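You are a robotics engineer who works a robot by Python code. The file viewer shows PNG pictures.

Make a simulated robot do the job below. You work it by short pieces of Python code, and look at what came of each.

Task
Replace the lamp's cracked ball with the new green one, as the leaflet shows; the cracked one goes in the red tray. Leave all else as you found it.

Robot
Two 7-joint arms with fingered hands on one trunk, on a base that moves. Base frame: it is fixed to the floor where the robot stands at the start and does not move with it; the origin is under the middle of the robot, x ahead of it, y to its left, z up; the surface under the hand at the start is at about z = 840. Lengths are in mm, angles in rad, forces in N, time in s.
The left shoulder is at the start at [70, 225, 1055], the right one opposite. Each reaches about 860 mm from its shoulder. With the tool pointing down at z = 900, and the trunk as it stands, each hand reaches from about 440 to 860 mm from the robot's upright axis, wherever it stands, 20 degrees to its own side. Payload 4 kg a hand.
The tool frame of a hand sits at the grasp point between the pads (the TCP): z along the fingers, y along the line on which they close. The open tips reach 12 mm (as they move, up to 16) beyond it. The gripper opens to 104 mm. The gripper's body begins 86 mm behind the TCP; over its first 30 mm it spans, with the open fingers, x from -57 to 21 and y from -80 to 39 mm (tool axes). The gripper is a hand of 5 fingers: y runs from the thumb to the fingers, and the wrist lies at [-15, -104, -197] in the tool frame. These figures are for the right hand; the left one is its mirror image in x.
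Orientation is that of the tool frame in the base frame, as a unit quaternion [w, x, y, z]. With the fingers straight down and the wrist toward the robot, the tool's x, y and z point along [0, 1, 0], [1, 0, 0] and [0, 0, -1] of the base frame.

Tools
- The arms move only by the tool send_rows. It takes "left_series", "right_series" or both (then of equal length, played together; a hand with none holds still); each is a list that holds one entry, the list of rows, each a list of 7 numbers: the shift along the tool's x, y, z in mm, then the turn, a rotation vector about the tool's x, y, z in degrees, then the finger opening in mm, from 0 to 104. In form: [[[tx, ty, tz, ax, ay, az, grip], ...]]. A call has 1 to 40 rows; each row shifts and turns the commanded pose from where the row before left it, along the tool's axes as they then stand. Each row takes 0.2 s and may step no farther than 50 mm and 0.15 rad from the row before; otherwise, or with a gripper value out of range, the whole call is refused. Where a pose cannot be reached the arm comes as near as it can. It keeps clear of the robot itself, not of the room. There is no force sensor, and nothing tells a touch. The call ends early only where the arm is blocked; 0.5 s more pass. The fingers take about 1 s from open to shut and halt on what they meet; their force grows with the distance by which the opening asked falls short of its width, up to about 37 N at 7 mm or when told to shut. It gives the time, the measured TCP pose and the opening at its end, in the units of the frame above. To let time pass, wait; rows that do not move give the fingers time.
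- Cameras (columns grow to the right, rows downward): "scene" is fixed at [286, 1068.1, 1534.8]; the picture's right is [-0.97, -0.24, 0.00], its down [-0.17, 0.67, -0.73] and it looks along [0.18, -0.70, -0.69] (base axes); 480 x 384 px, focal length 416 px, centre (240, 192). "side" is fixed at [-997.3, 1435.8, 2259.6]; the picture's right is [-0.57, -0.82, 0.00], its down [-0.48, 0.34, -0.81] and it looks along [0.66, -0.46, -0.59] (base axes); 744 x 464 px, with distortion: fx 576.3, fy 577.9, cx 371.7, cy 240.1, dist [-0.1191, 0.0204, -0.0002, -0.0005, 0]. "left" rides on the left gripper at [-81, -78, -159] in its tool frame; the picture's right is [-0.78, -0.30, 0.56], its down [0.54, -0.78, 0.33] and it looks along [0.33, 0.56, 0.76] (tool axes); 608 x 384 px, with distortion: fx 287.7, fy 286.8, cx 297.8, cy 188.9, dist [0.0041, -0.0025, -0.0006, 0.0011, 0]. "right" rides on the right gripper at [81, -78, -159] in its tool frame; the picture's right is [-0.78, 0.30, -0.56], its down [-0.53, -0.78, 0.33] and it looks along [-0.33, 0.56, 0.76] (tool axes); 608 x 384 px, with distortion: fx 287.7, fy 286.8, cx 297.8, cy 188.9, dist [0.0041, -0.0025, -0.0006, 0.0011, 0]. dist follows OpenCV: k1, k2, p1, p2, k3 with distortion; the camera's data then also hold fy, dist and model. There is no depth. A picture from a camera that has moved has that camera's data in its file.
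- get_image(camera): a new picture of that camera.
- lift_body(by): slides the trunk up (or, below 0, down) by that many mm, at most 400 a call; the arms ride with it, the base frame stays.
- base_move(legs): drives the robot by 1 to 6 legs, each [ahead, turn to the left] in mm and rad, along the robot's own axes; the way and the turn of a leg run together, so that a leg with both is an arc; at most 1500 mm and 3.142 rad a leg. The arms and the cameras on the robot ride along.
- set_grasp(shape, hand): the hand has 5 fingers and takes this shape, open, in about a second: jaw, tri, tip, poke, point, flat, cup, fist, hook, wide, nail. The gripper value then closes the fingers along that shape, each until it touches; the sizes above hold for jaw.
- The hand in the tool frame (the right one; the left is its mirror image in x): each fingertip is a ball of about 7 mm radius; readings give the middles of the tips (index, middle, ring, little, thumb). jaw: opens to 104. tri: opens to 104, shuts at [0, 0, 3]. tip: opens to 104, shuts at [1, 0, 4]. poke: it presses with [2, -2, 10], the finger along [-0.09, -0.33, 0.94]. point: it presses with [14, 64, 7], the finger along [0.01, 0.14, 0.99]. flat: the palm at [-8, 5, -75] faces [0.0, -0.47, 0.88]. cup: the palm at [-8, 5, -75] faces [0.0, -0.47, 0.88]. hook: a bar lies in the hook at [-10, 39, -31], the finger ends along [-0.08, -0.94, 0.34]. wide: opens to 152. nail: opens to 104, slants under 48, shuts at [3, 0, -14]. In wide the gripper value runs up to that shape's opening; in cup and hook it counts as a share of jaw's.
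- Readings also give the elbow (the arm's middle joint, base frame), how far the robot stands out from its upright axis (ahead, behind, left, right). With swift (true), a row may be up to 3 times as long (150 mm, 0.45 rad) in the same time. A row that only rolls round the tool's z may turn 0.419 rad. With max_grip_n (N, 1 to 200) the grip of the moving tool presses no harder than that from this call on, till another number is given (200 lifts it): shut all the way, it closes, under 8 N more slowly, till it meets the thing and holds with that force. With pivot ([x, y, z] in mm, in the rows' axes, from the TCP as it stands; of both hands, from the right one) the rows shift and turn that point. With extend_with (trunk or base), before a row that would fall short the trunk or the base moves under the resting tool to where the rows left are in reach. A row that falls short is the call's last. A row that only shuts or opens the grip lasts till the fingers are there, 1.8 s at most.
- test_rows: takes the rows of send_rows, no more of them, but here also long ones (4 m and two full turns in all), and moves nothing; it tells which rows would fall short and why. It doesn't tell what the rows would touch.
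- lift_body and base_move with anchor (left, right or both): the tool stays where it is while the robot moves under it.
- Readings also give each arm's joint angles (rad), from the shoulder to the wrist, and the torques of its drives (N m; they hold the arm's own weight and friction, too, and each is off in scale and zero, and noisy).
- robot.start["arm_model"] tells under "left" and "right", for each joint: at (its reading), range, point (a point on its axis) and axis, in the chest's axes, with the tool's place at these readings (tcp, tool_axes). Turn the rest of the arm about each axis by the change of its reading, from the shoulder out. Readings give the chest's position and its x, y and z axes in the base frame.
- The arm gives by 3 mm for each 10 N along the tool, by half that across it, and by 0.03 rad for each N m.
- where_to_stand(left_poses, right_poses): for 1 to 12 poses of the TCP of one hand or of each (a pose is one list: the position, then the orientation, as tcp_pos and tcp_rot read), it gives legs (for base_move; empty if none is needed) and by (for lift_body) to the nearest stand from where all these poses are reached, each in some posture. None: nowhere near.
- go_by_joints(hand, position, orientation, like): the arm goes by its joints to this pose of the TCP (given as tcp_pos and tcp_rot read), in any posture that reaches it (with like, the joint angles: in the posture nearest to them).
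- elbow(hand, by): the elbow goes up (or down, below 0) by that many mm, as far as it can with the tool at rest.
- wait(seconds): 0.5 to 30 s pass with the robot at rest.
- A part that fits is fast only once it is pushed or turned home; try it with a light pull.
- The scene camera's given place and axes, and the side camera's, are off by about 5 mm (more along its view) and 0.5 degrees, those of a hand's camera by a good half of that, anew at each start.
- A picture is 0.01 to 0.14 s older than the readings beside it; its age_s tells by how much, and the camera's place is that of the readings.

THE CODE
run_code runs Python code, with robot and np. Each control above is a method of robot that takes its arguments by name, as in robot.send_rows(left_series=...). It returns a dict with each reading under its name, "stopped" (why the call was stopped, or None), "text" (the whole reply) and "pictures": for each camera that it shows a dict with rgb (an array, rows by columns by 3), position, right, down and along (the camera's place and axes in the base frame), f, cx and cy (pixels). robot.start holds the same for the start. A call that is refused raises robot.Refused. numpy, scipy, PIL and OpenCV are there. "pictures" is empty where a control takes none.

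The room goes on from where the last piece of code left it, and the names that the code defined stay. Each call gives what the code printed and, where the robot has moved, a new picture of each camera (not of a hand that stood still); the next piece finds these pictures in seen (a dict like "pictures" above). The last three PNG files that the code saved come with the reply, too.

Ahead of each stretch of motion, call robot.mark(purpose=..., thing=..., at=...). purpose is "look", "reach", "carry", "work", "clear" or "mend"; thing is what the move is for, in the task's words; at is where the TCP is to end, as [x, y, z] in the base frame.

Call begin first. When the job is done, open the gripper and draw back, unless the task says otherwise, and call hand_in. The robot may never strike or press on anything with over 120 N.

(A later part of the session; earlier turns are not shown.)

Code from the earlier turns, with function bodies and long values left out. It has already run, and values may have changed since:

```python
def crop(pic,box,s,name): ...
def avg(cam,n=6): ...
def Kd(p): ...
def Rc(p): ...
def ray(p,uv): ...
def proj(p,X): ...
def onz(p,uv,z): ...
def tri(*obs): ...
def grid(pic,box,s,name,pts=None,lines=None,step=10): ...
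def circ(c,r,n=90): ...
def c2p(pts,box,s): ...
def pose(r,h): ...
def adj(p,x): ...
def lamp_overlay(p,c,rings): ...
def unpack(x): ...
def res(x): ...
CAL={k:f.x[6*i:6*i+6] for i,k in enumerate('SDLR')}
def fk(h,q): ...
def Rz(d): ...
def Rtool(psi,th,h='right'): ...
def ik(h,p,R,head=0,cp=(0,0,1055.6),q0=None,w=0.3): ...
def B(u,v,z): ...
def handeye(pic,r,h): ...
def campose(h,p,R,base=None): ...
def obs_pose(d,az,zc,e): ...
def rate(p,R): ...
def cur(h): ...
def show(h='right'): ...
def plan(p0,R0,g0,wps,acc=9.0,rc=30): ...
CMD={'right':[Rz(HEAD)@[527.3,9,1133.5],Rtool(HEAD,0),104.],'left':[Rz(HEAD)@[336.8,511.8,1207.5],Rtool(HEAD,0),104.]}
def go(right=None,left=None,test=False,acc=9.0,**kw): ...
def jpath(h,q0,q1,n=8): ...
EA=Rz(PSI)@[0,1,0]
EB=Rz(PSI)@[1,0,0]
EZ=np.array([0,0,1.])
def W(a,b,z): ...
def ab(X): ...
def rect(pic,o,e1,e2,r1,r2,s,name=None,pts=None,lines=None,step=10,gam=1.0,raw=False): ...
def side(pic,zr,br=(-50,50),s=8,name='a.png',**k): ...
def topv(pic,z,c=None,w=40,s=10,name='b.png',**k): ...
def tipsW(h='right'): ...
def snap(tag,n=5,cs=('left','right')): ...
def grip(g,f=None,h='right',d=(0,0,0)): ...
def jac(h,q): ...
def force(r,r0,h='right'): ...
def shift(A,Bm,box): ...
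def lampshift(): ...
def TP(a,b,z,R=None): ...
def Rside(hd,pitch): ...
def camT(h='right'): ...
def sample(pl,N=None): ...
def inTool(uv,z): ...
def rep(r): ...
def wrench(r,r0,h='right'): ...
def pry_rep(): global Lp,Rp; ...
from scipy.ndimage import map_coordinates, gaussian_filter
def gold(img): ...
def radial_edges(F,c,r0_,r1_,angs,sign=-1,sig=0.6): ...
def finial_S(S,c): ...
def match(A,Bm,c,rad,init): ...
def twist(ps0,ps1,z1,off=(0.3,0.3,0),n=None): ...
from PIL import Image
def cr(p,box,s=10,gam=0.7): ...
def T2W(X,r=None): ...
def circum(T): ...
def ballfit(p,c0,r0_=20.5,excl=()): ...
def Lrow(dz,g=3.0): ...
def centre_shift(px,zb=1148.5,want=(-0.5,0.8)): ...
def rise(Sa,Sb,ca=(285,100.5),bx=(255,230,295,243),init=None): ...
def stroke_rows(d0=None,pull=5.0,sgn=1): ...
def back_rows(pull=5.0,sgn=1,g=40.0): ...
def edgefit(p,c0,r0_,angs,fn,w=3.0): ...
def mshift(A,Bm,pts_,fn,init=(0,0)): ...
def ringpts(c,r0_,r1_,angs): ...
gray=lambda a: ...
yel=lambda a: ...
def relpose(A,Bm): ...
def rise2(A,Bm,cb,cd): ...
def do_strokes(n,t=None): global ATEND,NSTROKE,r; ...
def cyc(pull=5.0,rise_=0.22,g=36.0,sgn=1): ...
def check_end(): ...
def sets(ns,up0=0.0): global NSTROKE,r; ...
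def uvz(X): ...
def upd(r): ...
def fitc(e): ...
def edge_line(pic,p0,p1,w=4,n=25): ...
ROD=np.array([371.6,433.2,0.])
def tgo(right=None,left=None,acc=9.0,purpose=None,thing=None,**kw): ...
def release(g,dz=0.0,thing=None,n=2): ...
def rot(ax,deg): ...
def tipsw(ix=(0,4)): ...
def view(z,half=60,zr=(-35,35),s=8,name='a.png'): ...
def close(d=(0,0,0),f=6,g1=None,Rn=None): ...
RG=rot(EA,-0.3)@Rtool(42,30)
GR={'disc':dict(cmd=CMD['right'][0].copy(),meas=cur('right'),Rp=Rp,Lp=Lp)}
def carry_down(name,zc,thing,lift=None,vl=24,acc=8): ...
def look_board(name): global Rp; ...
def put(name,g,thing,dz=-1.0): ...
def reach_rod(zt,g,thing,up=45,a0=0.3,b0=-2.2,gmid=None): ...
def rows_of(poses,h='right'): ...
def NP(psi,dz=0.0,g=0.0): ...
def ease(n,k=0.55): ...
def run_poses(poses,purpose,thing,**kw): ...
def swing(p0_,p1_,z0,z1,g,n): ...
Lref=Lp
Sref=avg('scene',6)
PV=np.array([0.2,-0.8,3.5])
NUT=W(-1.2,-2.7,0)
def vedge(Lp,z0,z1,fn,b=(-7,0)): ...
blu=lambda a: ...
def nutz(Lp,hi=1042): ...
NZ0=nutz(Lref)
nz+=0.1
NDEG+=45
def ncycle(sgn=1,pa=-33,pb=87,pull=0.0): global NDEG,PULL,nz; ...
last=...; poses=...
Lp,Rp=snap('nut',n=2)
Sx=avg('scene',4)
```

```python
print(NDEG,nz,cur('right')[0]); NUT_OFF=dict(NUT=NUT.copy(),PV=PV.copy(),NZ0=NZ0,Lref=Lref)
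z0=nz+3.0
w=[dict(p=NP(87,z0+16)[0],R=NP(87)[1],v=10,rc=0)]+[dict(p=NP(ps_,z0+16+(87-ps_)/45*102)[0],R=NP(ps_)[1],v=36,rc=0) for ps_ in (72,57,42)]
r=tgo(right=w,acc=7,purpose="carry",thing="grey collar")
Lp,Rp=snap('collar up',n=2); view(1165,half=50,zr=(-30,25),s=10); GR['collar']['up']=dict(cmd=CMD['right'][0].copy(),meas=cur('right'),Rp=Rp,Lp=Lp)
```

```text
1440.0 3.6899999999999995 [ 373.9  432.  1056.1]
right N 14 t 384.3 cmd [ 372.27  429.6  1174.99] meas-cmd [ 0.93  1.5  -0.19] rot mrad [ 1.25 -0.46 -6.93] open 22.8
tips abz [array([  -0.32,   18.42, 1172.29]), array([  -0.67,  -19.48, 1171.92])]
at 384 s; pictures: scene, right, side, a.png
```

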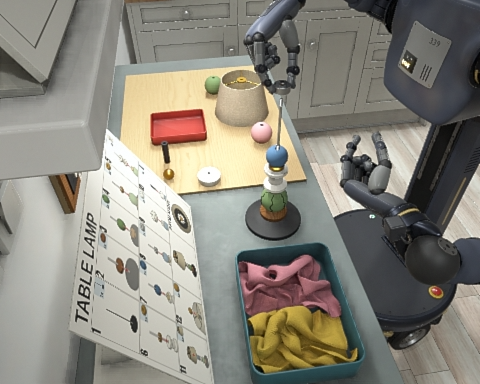

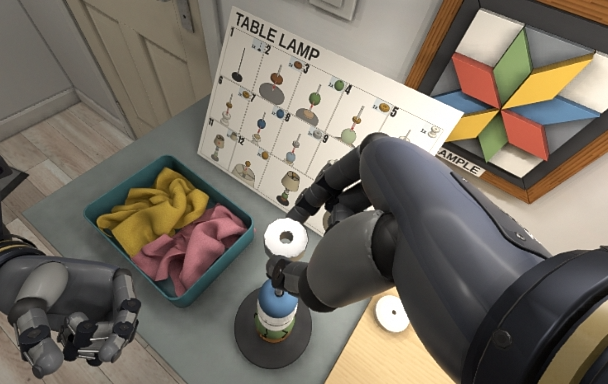

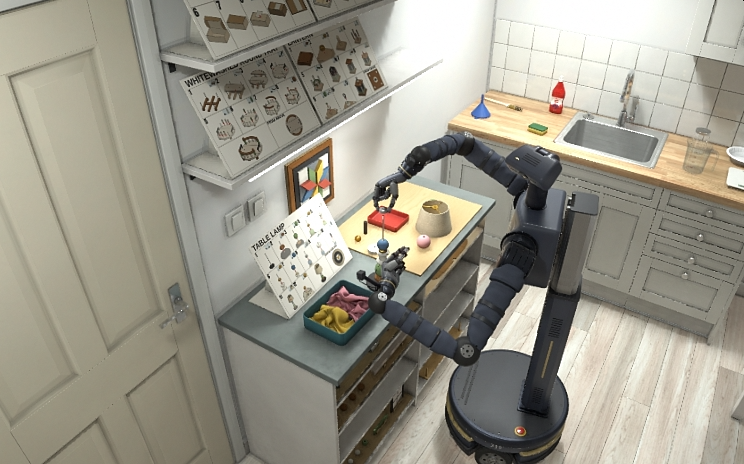

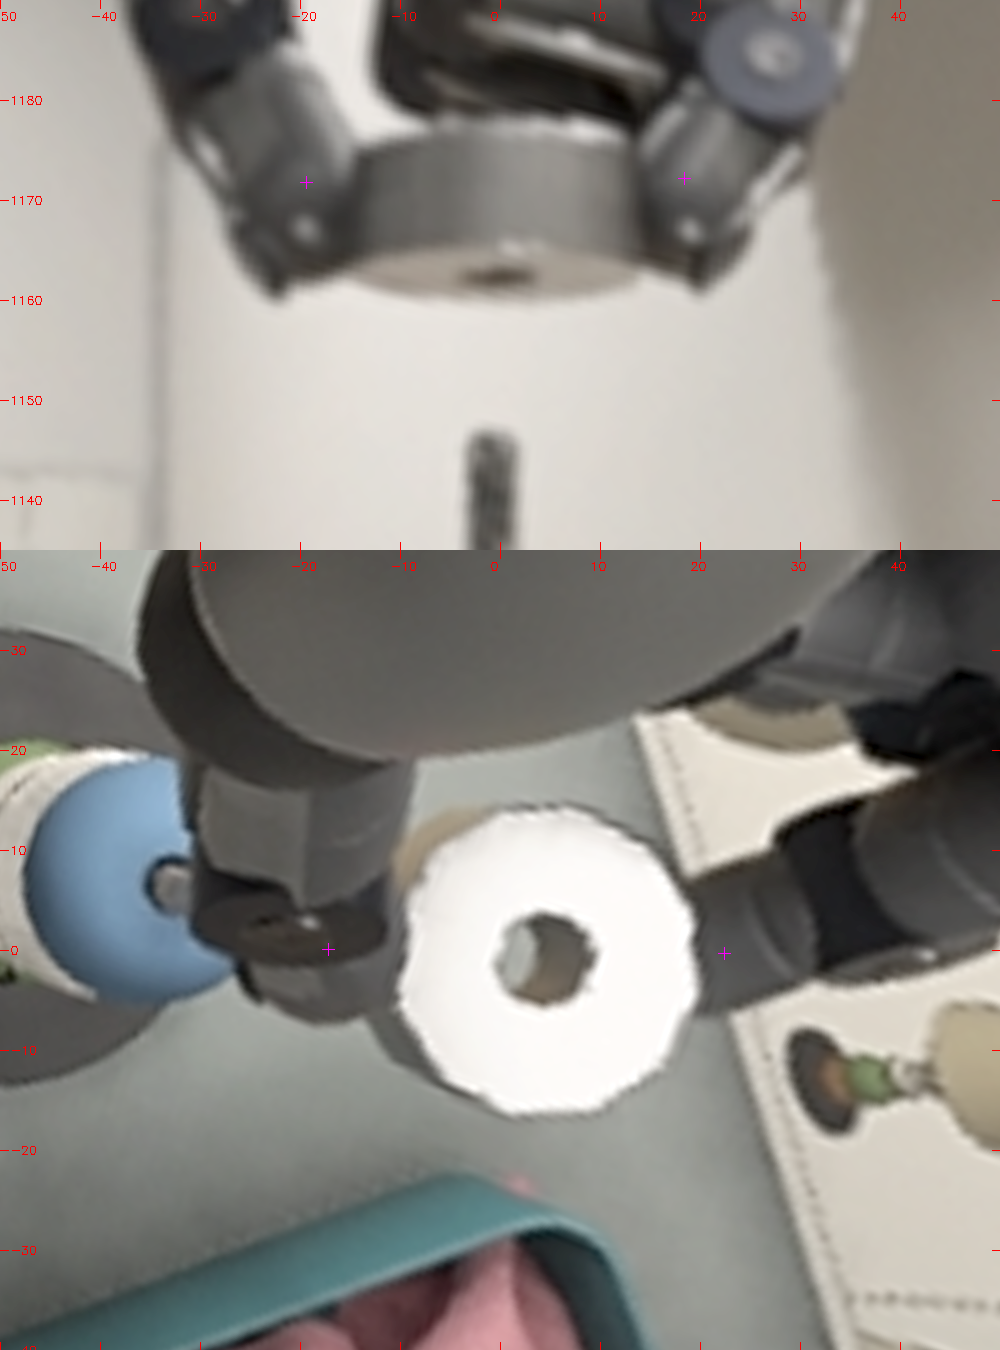

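```python
r=carry_down('collar',859.2,'grey collar'); look_board('collar')
```

```text
right N 18 t 388.4 cmd [574.24 294.25 859.2 ] meas-cmd [-0.54 -2.95  0.5 ] rot mrad [ 3.55  2.17 -2.18] open 23.3
[[0.8, 18.6, 3.5], [1.1, -19.5, 3.1]]
at 388 s; pictures: scene, right, side, a.png
```

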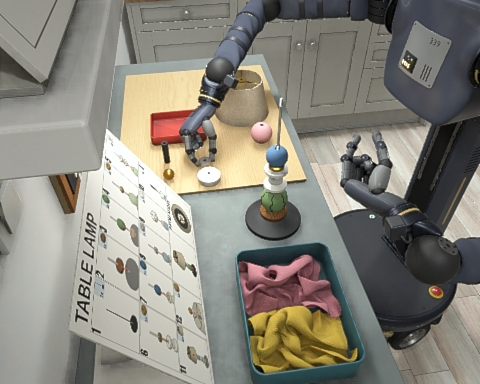

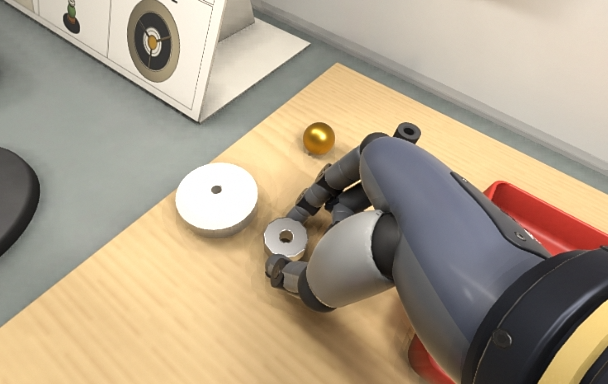

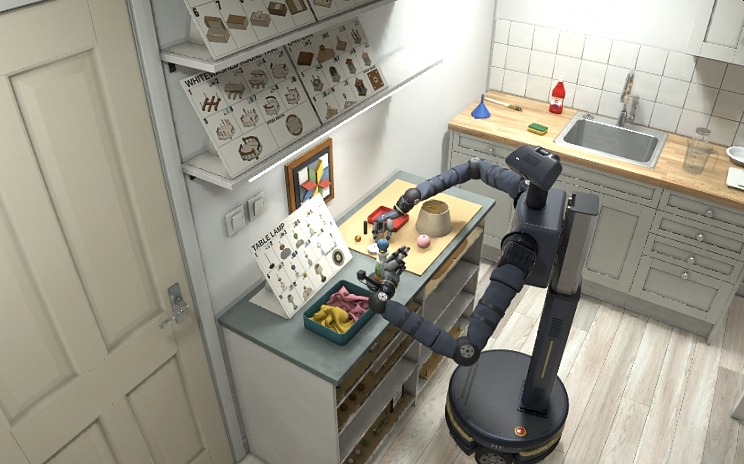

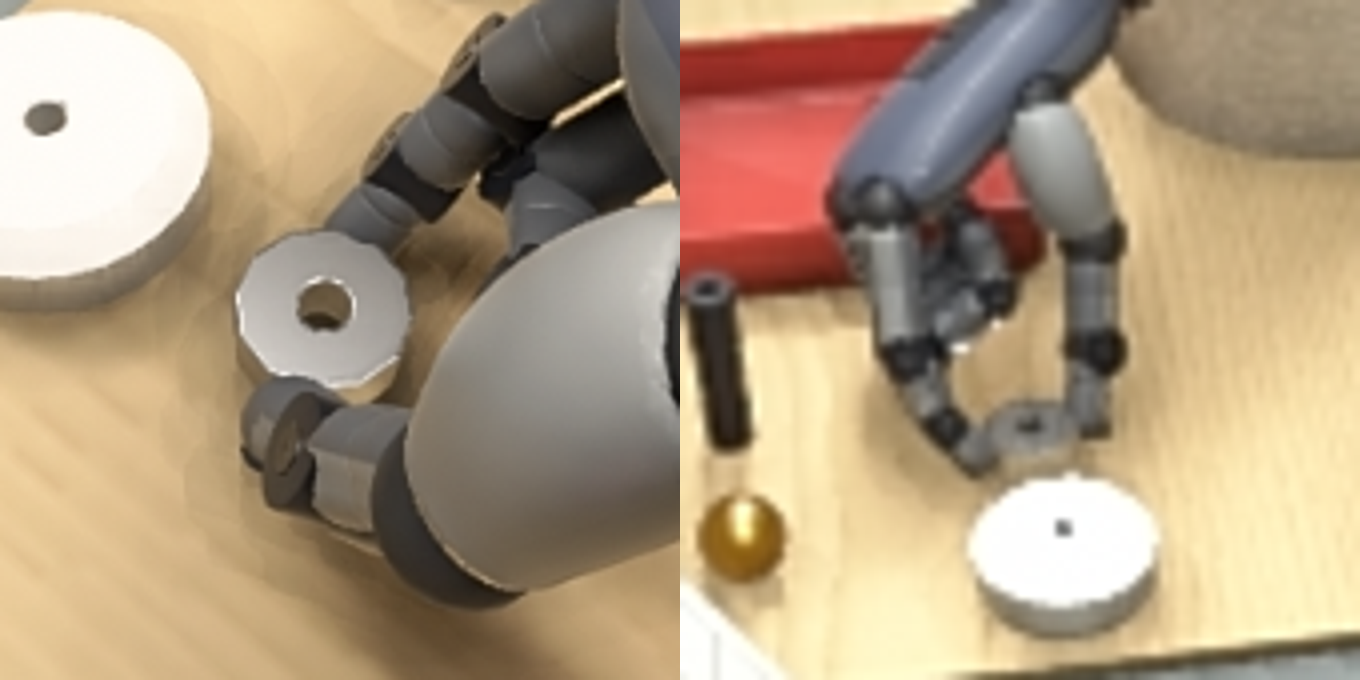

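```python
put('collar',46,'grey collar',dz=-0.3)
r=reach_rod(1018.5,62,'blue ball',b0=-1.2)
Lp,Rp=snap('at blue',n=3); view(1018,half=50,zr=(-30,30),s=10)
```

```text
released 36.8 meas-cmd [-1.64  0.05  1.4 ]
right N 15 t 393.7 cmd [ 371.6   431.38 1025.96] meas-cmd [ 0.7  -0.28 -1.26] rot mrad [ 1.04 -0.93 -6.14] open 61.9
tips abz [array([  -0.19,   35.95, 1021.98]), array([  -0.52,  -39.26, 1021.83])]
at 394 s; pictures: scene, right, side, a.png
```

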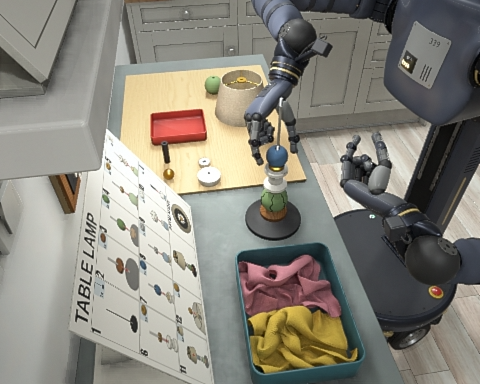

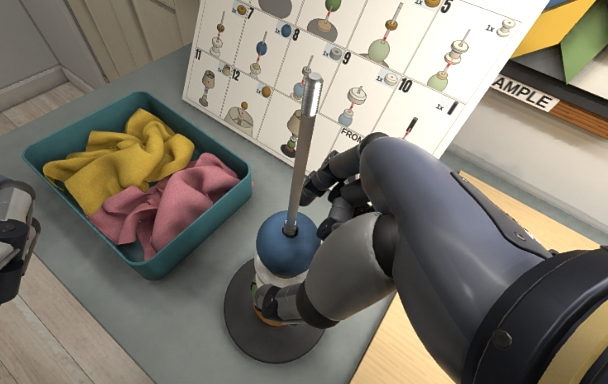

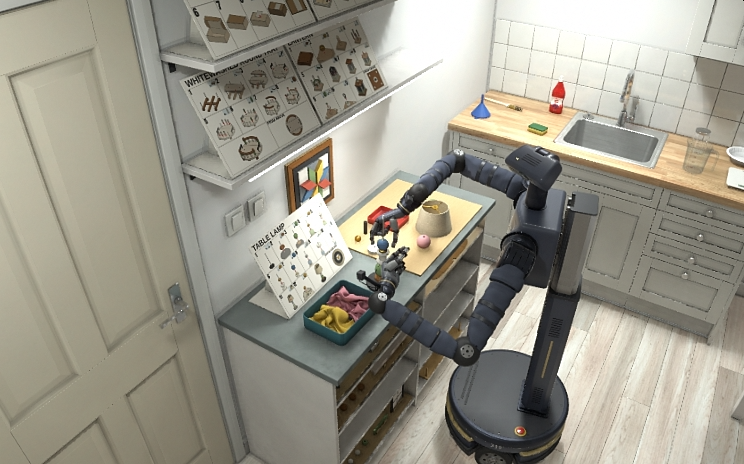

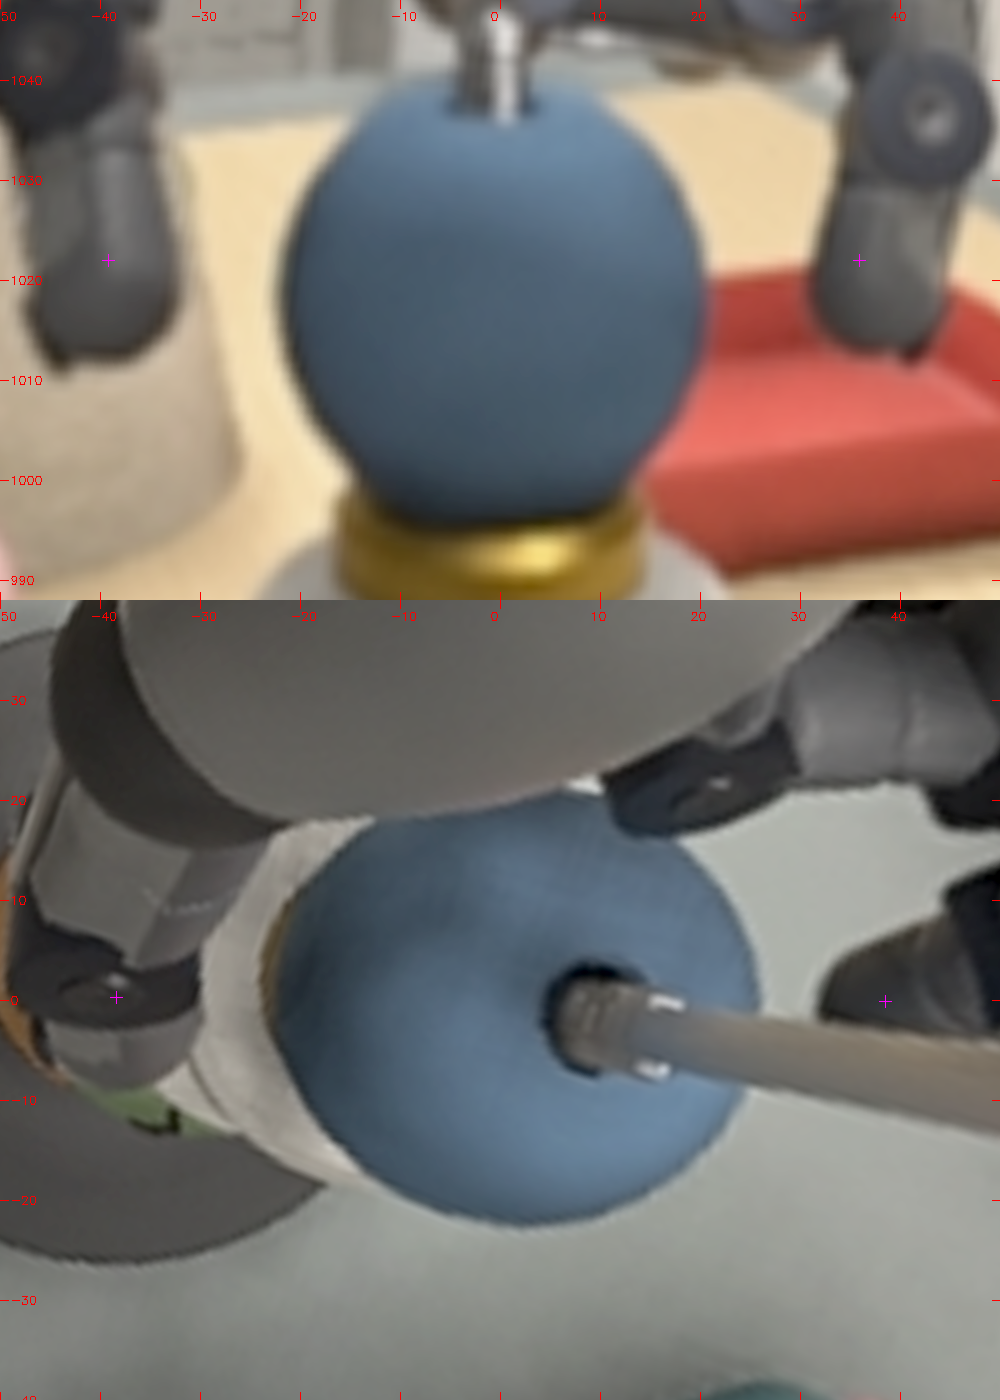

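```python
robot.mark(purpose="reach",thing="blue ball",at=CMD['right'][0].tolist())
r=close((0,0,0),8); r0=r
Lp,Rp=snap('blue held',n=2); GR['blue']=dict(cmd=CMD['right'][0].copy(),meas=cur('right'),Rp=Rp,Lp=Lp)
c=CMD['right'][0].copy()
r=tgo(right=[dict(p=c+[0,0,12],v=8,rc=0),dict(p=[c[0],c[1],1190],v=26)],acc=7,purpose="carry",thing="blue ball")
Lp,Rp=snap('blue up',n=3); view(1182,half=50,zr=(-45,30),s=10); GR['blue']['up']=dict(cmd=CMD['right'][0].copy(),meas=cur('right'),Rp=Rp,Lp=Lp)
_=side(Lp,(975,1065),(-35,35),14,'b.png',gam=0.8)
```

```text
closed t 395.2 open 37.5 [[-0.6, 24.8, 3.8], [-0.2, -29.0, 3.2]] tcp [  -2.01   -0.46 1024.8 ]
right N 11 t 397.8 cmd [ 371.6   431.38 1190.  ] meas-cmd [0.7  0.12 0.6 ] rot mrad [-0.51  0.33 -6.46] open 36.6
tips abz [array([   0.15,   23.11, 1187.38]), array([  -0.12,  -29.59, 1187.59])]
at 398 s; pictures: scene, right, side, a.png, b.png
```

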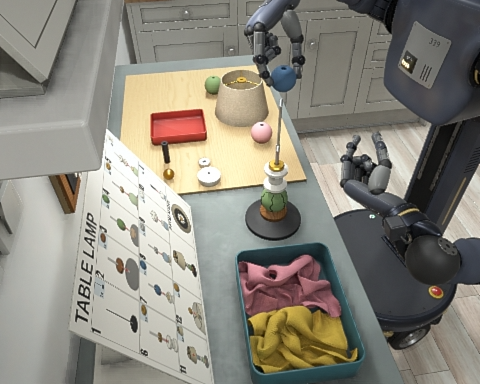

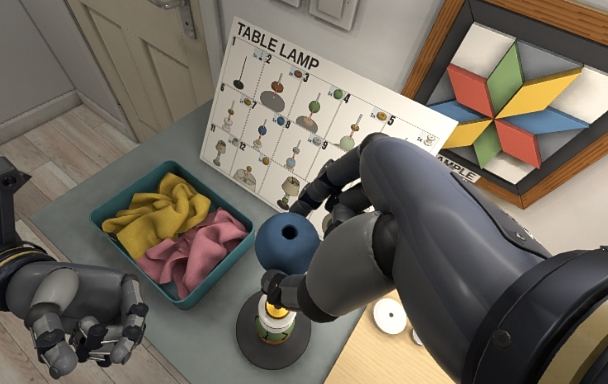

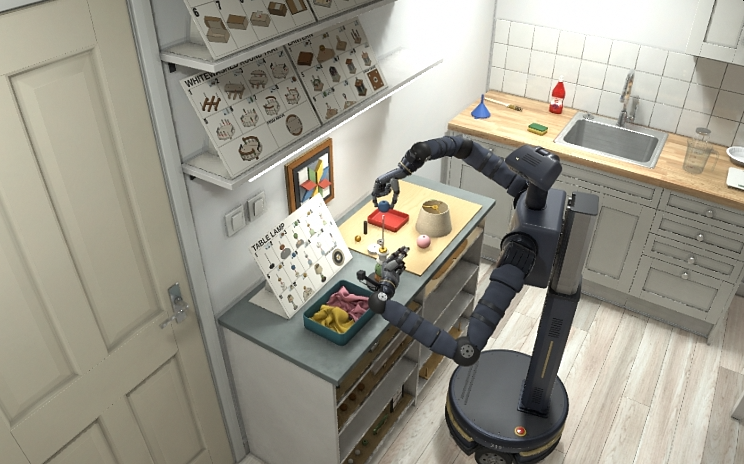

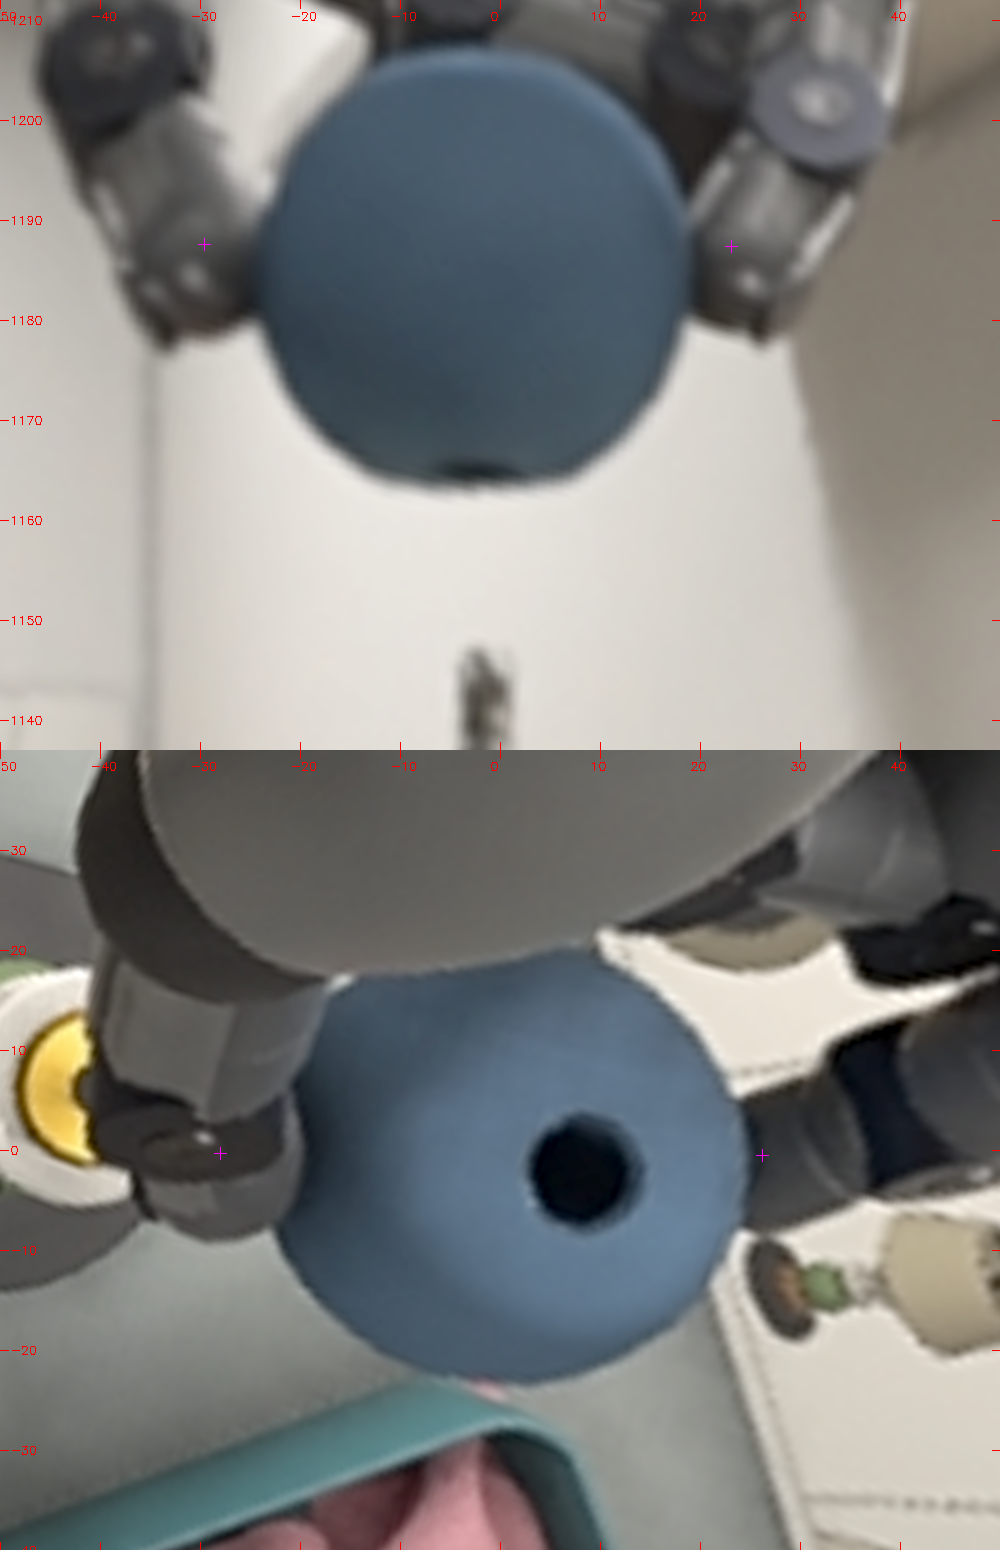

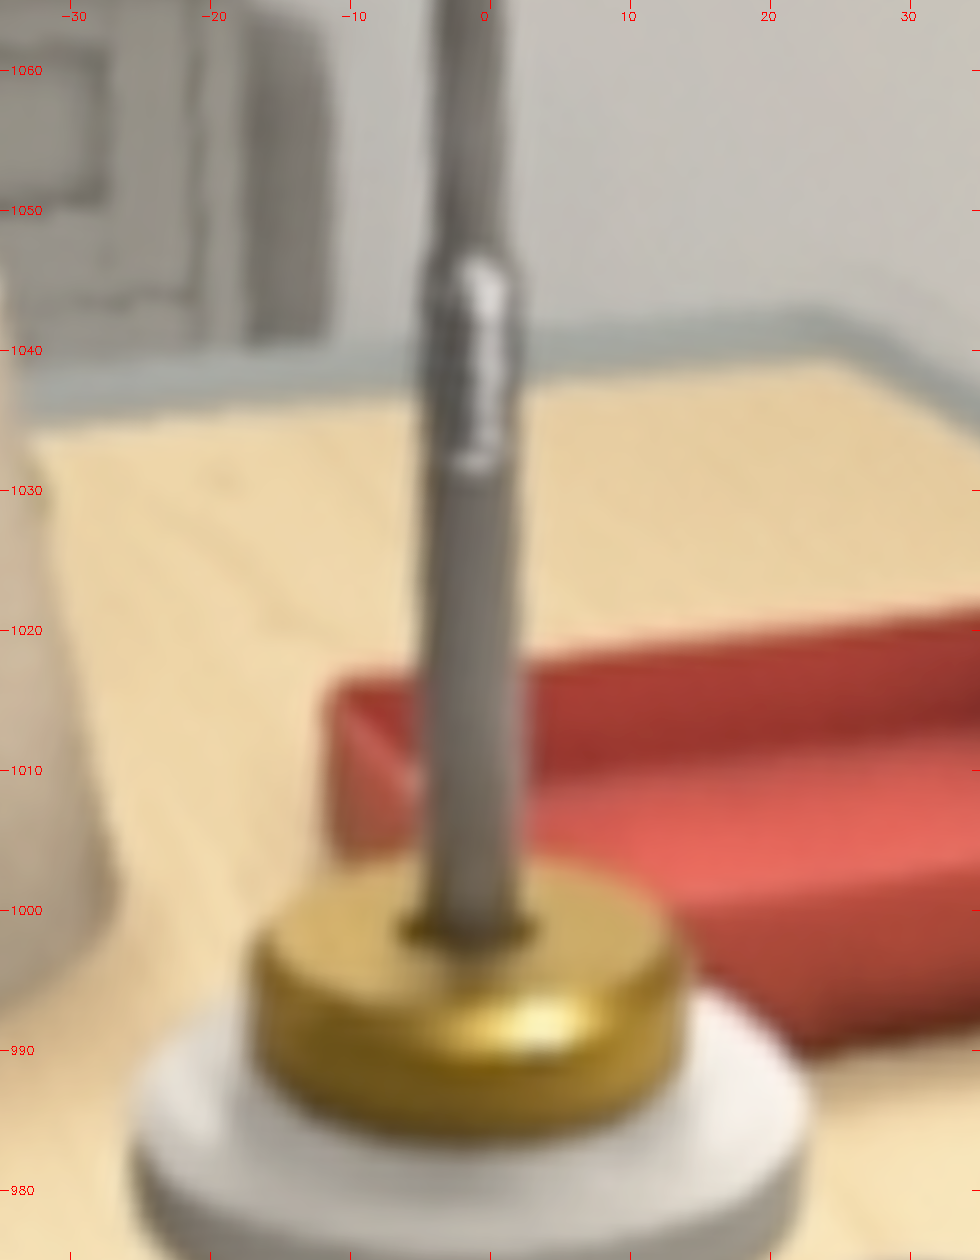

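```python
r=carry_down('blue',871.6,'blue ball'); look_board('blue')
```

```text
right N 17 t 401.4 cmd [453.5  310.88 871.6 ] meas-cmd [0.1  1.42 1.5 ] rot mrad [ 1.31  3.17 -3.47] open 36.4
[[0.1, 23.7, 3.9], [-0.2, -29.0, 3.2]]
at 401 s; pictures: scene, right, side, a.png
```

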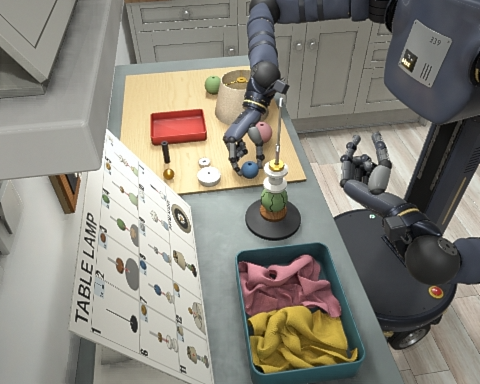

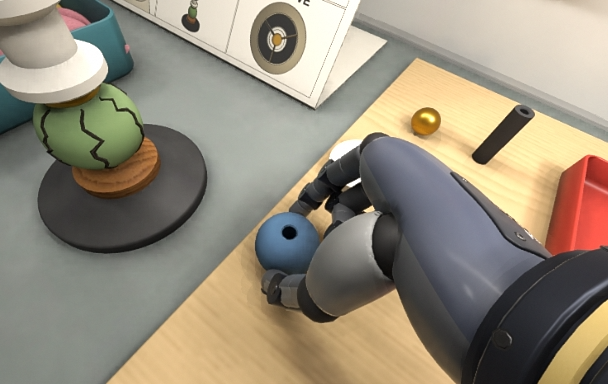

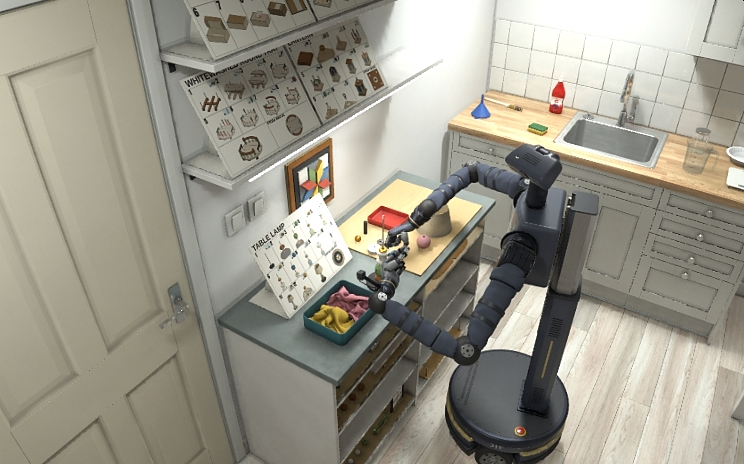

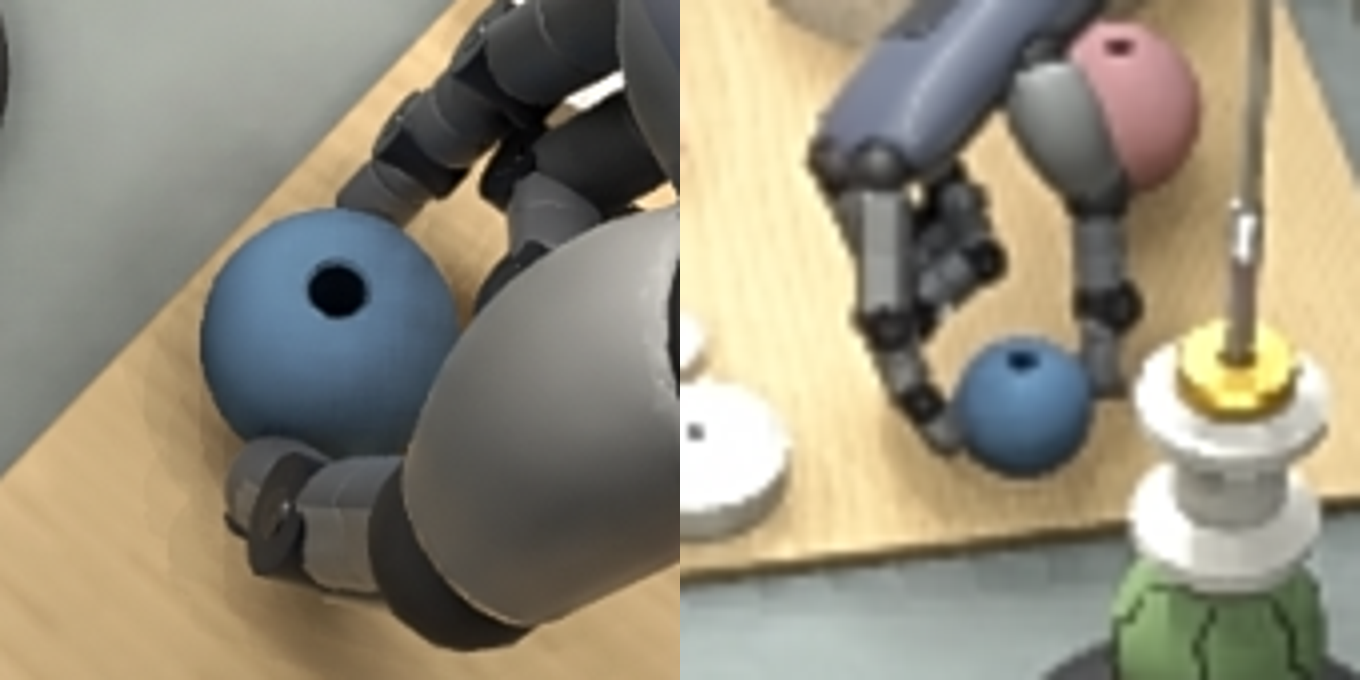

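```python
put('blue',58,'blue ball',dz=0.8)
c=CMD['right'][0]
w=[dict(p=c+[0,0,60],v=24,rc=25),dict(p=TP(-80,-1.2,982.5+4.6),R=RG,g=68,rc=40),dict(p=TP(0.3,-1.2,982.5+4.6),g=68,v=22)]
r=tgo(right=w,purpose="reach",thing="white spool")
Lp,Rp=snap('at spool',n=3); view(980,half=50,zr=(-45,25),s=10)
```

```text
released 60.1 meas-cmd [ 0.3   1.22 -0.1 ]
right N 12 t 406.0 cmd [371.6  431.38 989.96] meas-cmd [0.6  1.72 0.04] rot mrad [-1.71  2.4  -4.98] open 70.1
tips abz [array([  1.84,  41.9 , 986.13]), array([  1.28, -40.71, 987.22])]
at 406 s; pictures: scene, right, side, a.png
```

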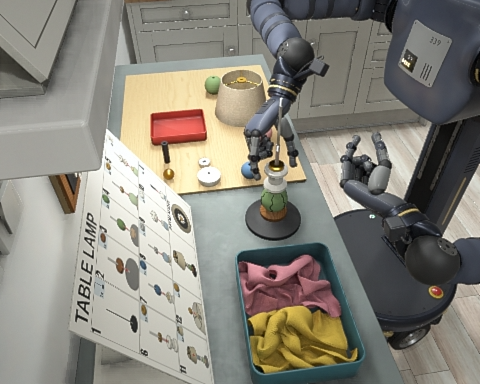

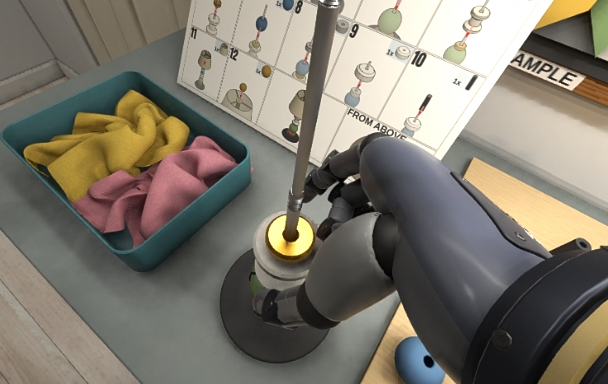

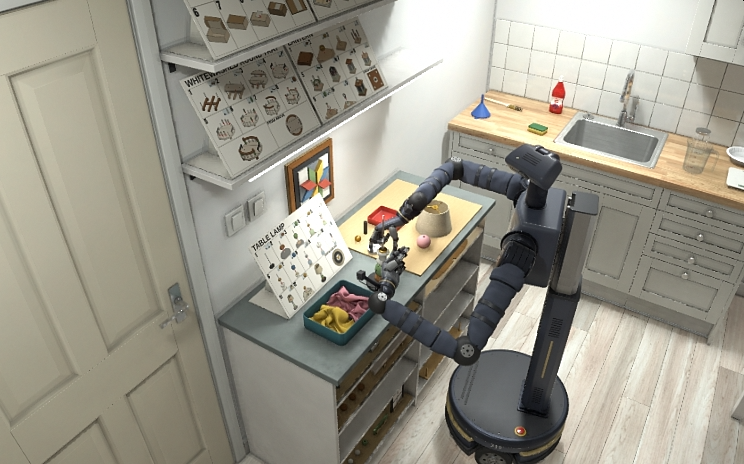

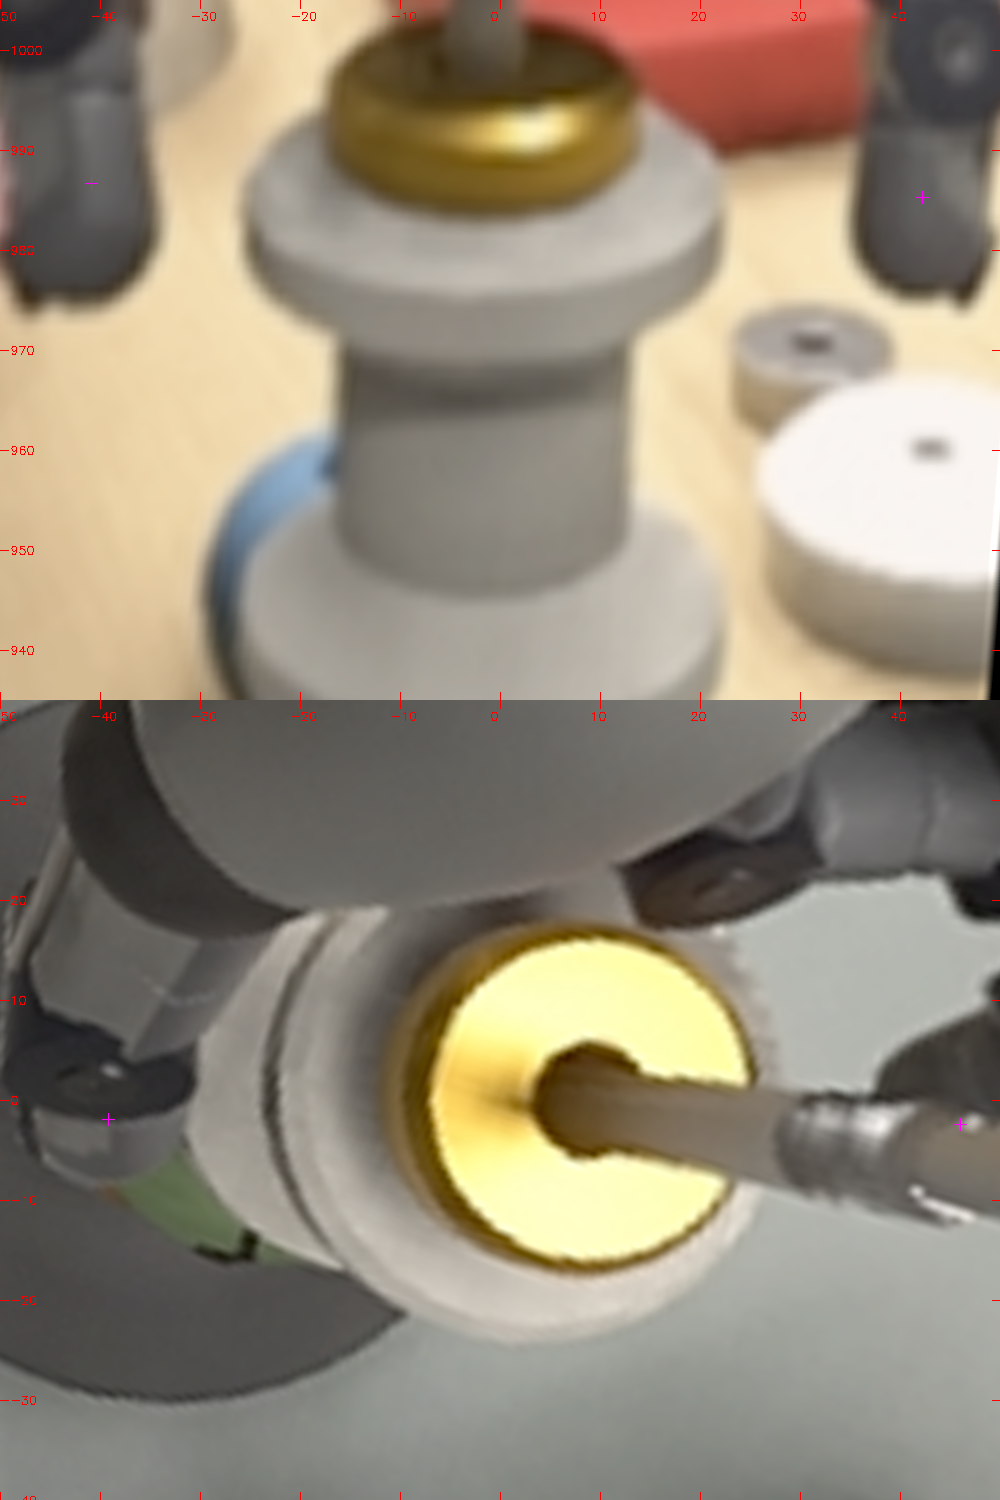

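```python
d=-1.9*EA-0.8*EB+1.0*EZ
robot.mark(purpose="reach",thing="white spool",at=(CMD['right'][0]+d).tolist())
r=close(d,8,g1=60); r0=r
Lp,Rp=snap('spool held',n=2); GR['spool']=dict(cmd=CMD['right'][0].copy(),meas=cur('right'),Rp=Rp,Lp=Lp); view(980,half=50,zr=(-45,25),s=10,name='b.png')
print(r['right_opening'])
assert 38<r['right_opening']<47
c=CMD['right'][0].copy()
r=tgo(right=[dict(p=c+[0,0,10],v=8,rc=0),dict(p=[c[0],c[1],1215],v=26)],acc=7,purpose="carry",thing="white spool and upper brass ring")
Lp,Rp=snap('spool up',n=3); view(1207,half=50,zr=(-70,25),s=9); GR['spool']['up']=dict(cmd=CMD['right'][0].copy(),meas=cur('right'),Rp=Rp,Lp=Lp)
```

```text
closed t 408.1 open 40.8 [[0.3, 26.0, 5.0], [0.4, -31.0, 3.4]] tcp [ -3.59  -0.94 991.  ]
tips abz [array([ -0.96,  25.08, 986.88]), array([ -1.39, -31.93, 988.18])]
40.8
right N 13 t 411.0 cmd [ 372.28  429.44 1215.  ] meas-cmd [ 0.92  1.16 -1.2 ] rot mrad [-1.71  2.4  -4.98] open 41.1
tips abz [array([  -1.52,   24.67, 1210.28]), array([  -1.74,  -31.54, 1210.21])]
at 411 s; pictures: scene, right, side, b.png, a.png
```

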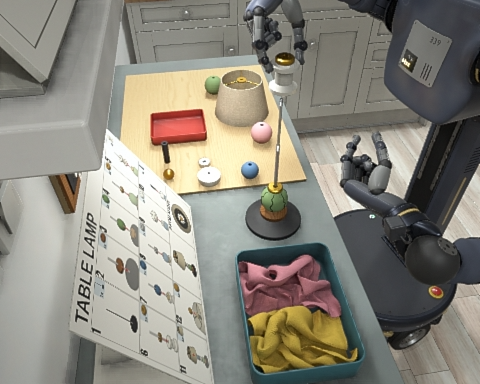

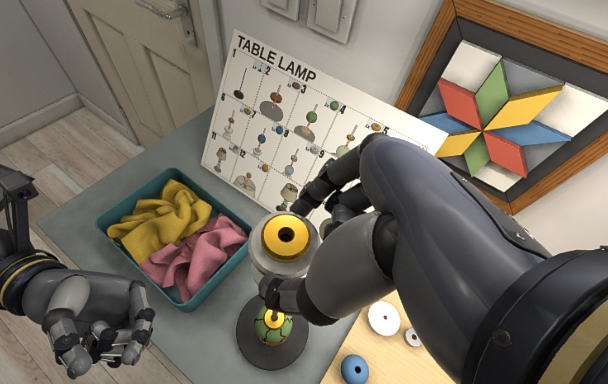

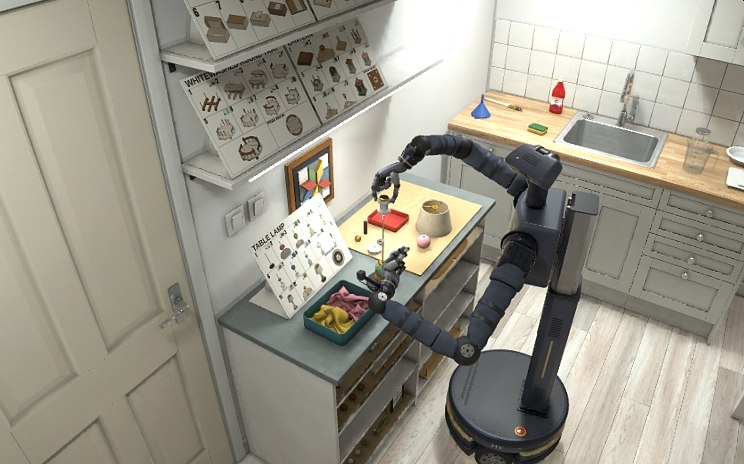

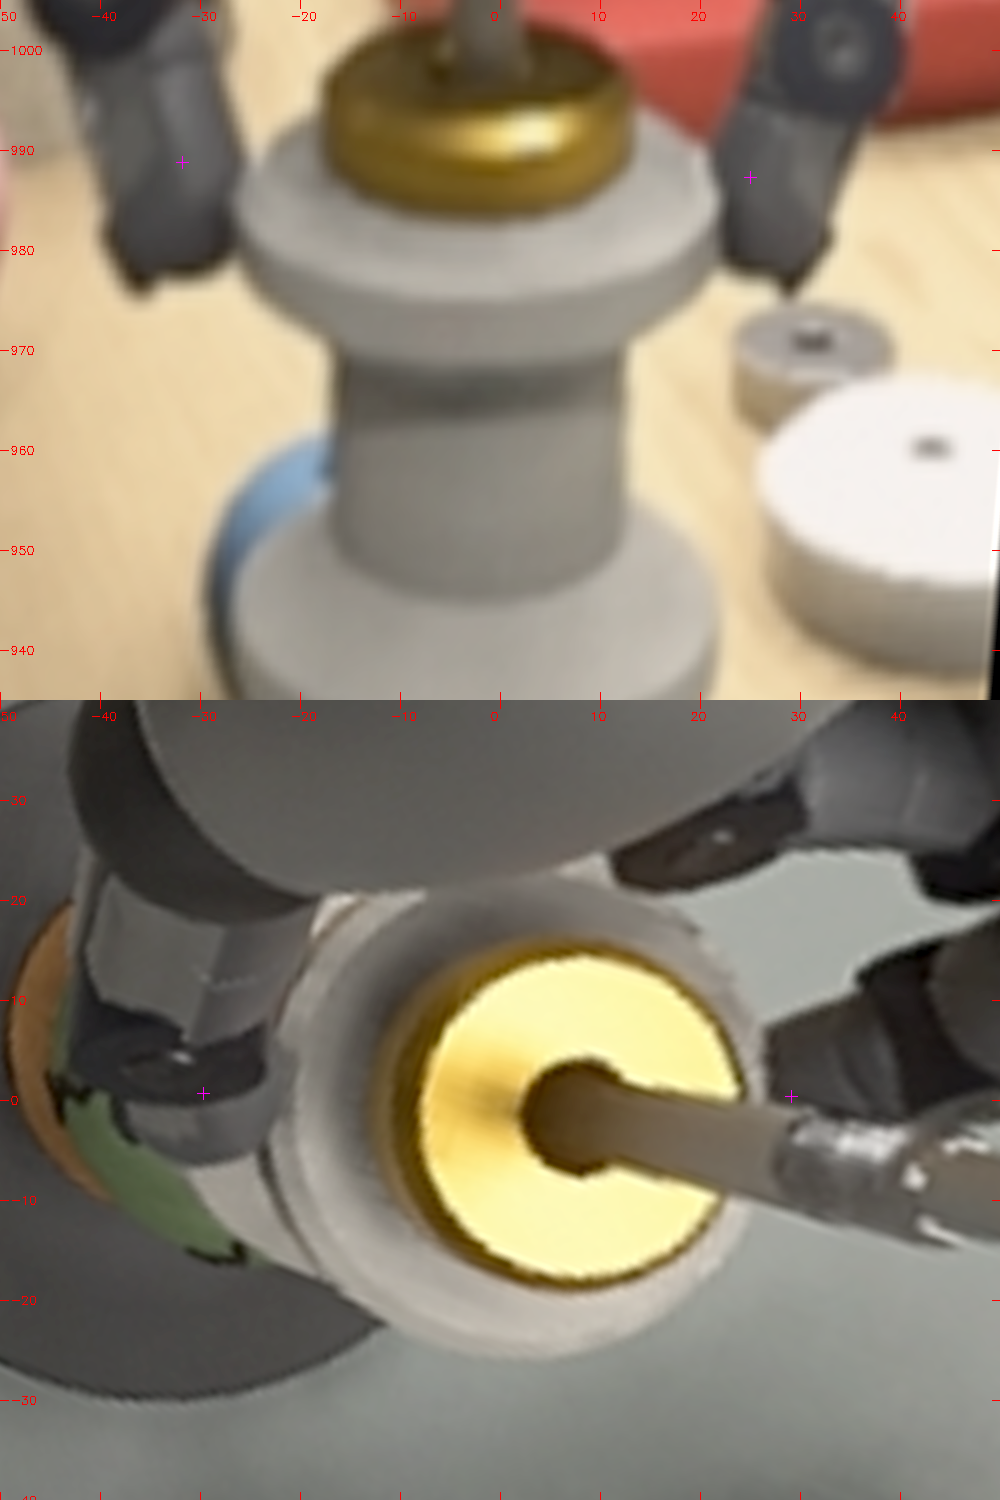

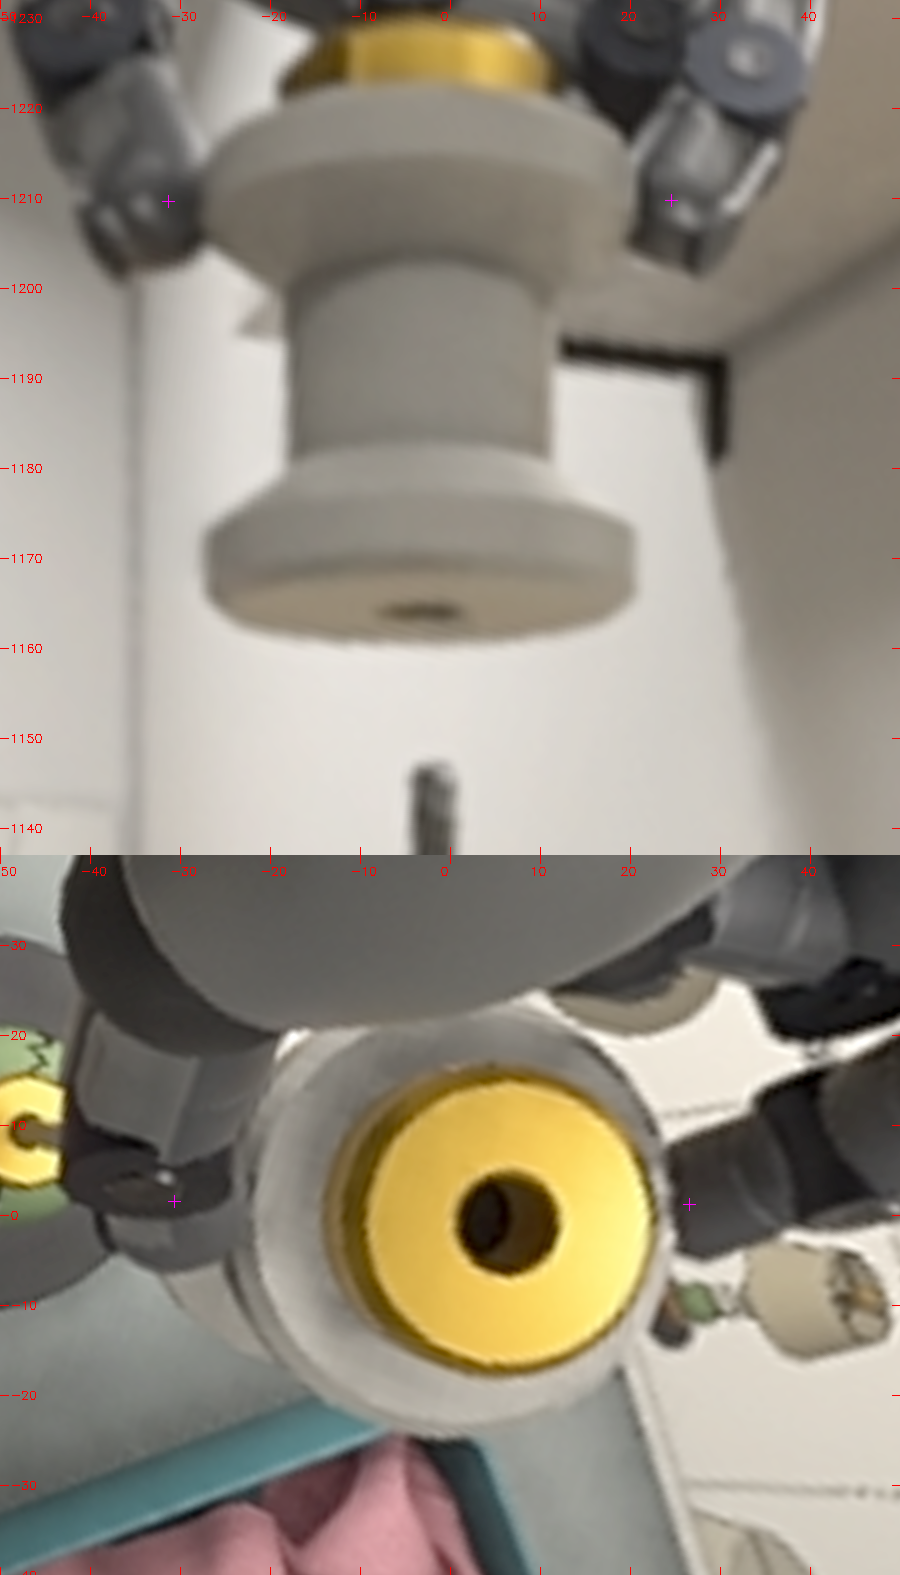

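```python
r=carry_down('spool',897.6,'white spool and upper brass ring',acc=7); look_board('spool')
```

```text
right N 18 t 415.0 cmd [364.06 273.44 897.6 ] meas-cmd [-0.06  0.46 -0.9 ] rot mrad [ 2.51  1.09 -4.95] open 41.2
[[-0.4, 25.2, 3.9], [-0.7, -31.9, 2.9]]
at 415 s; pictures: scene, right, side, a.png
```

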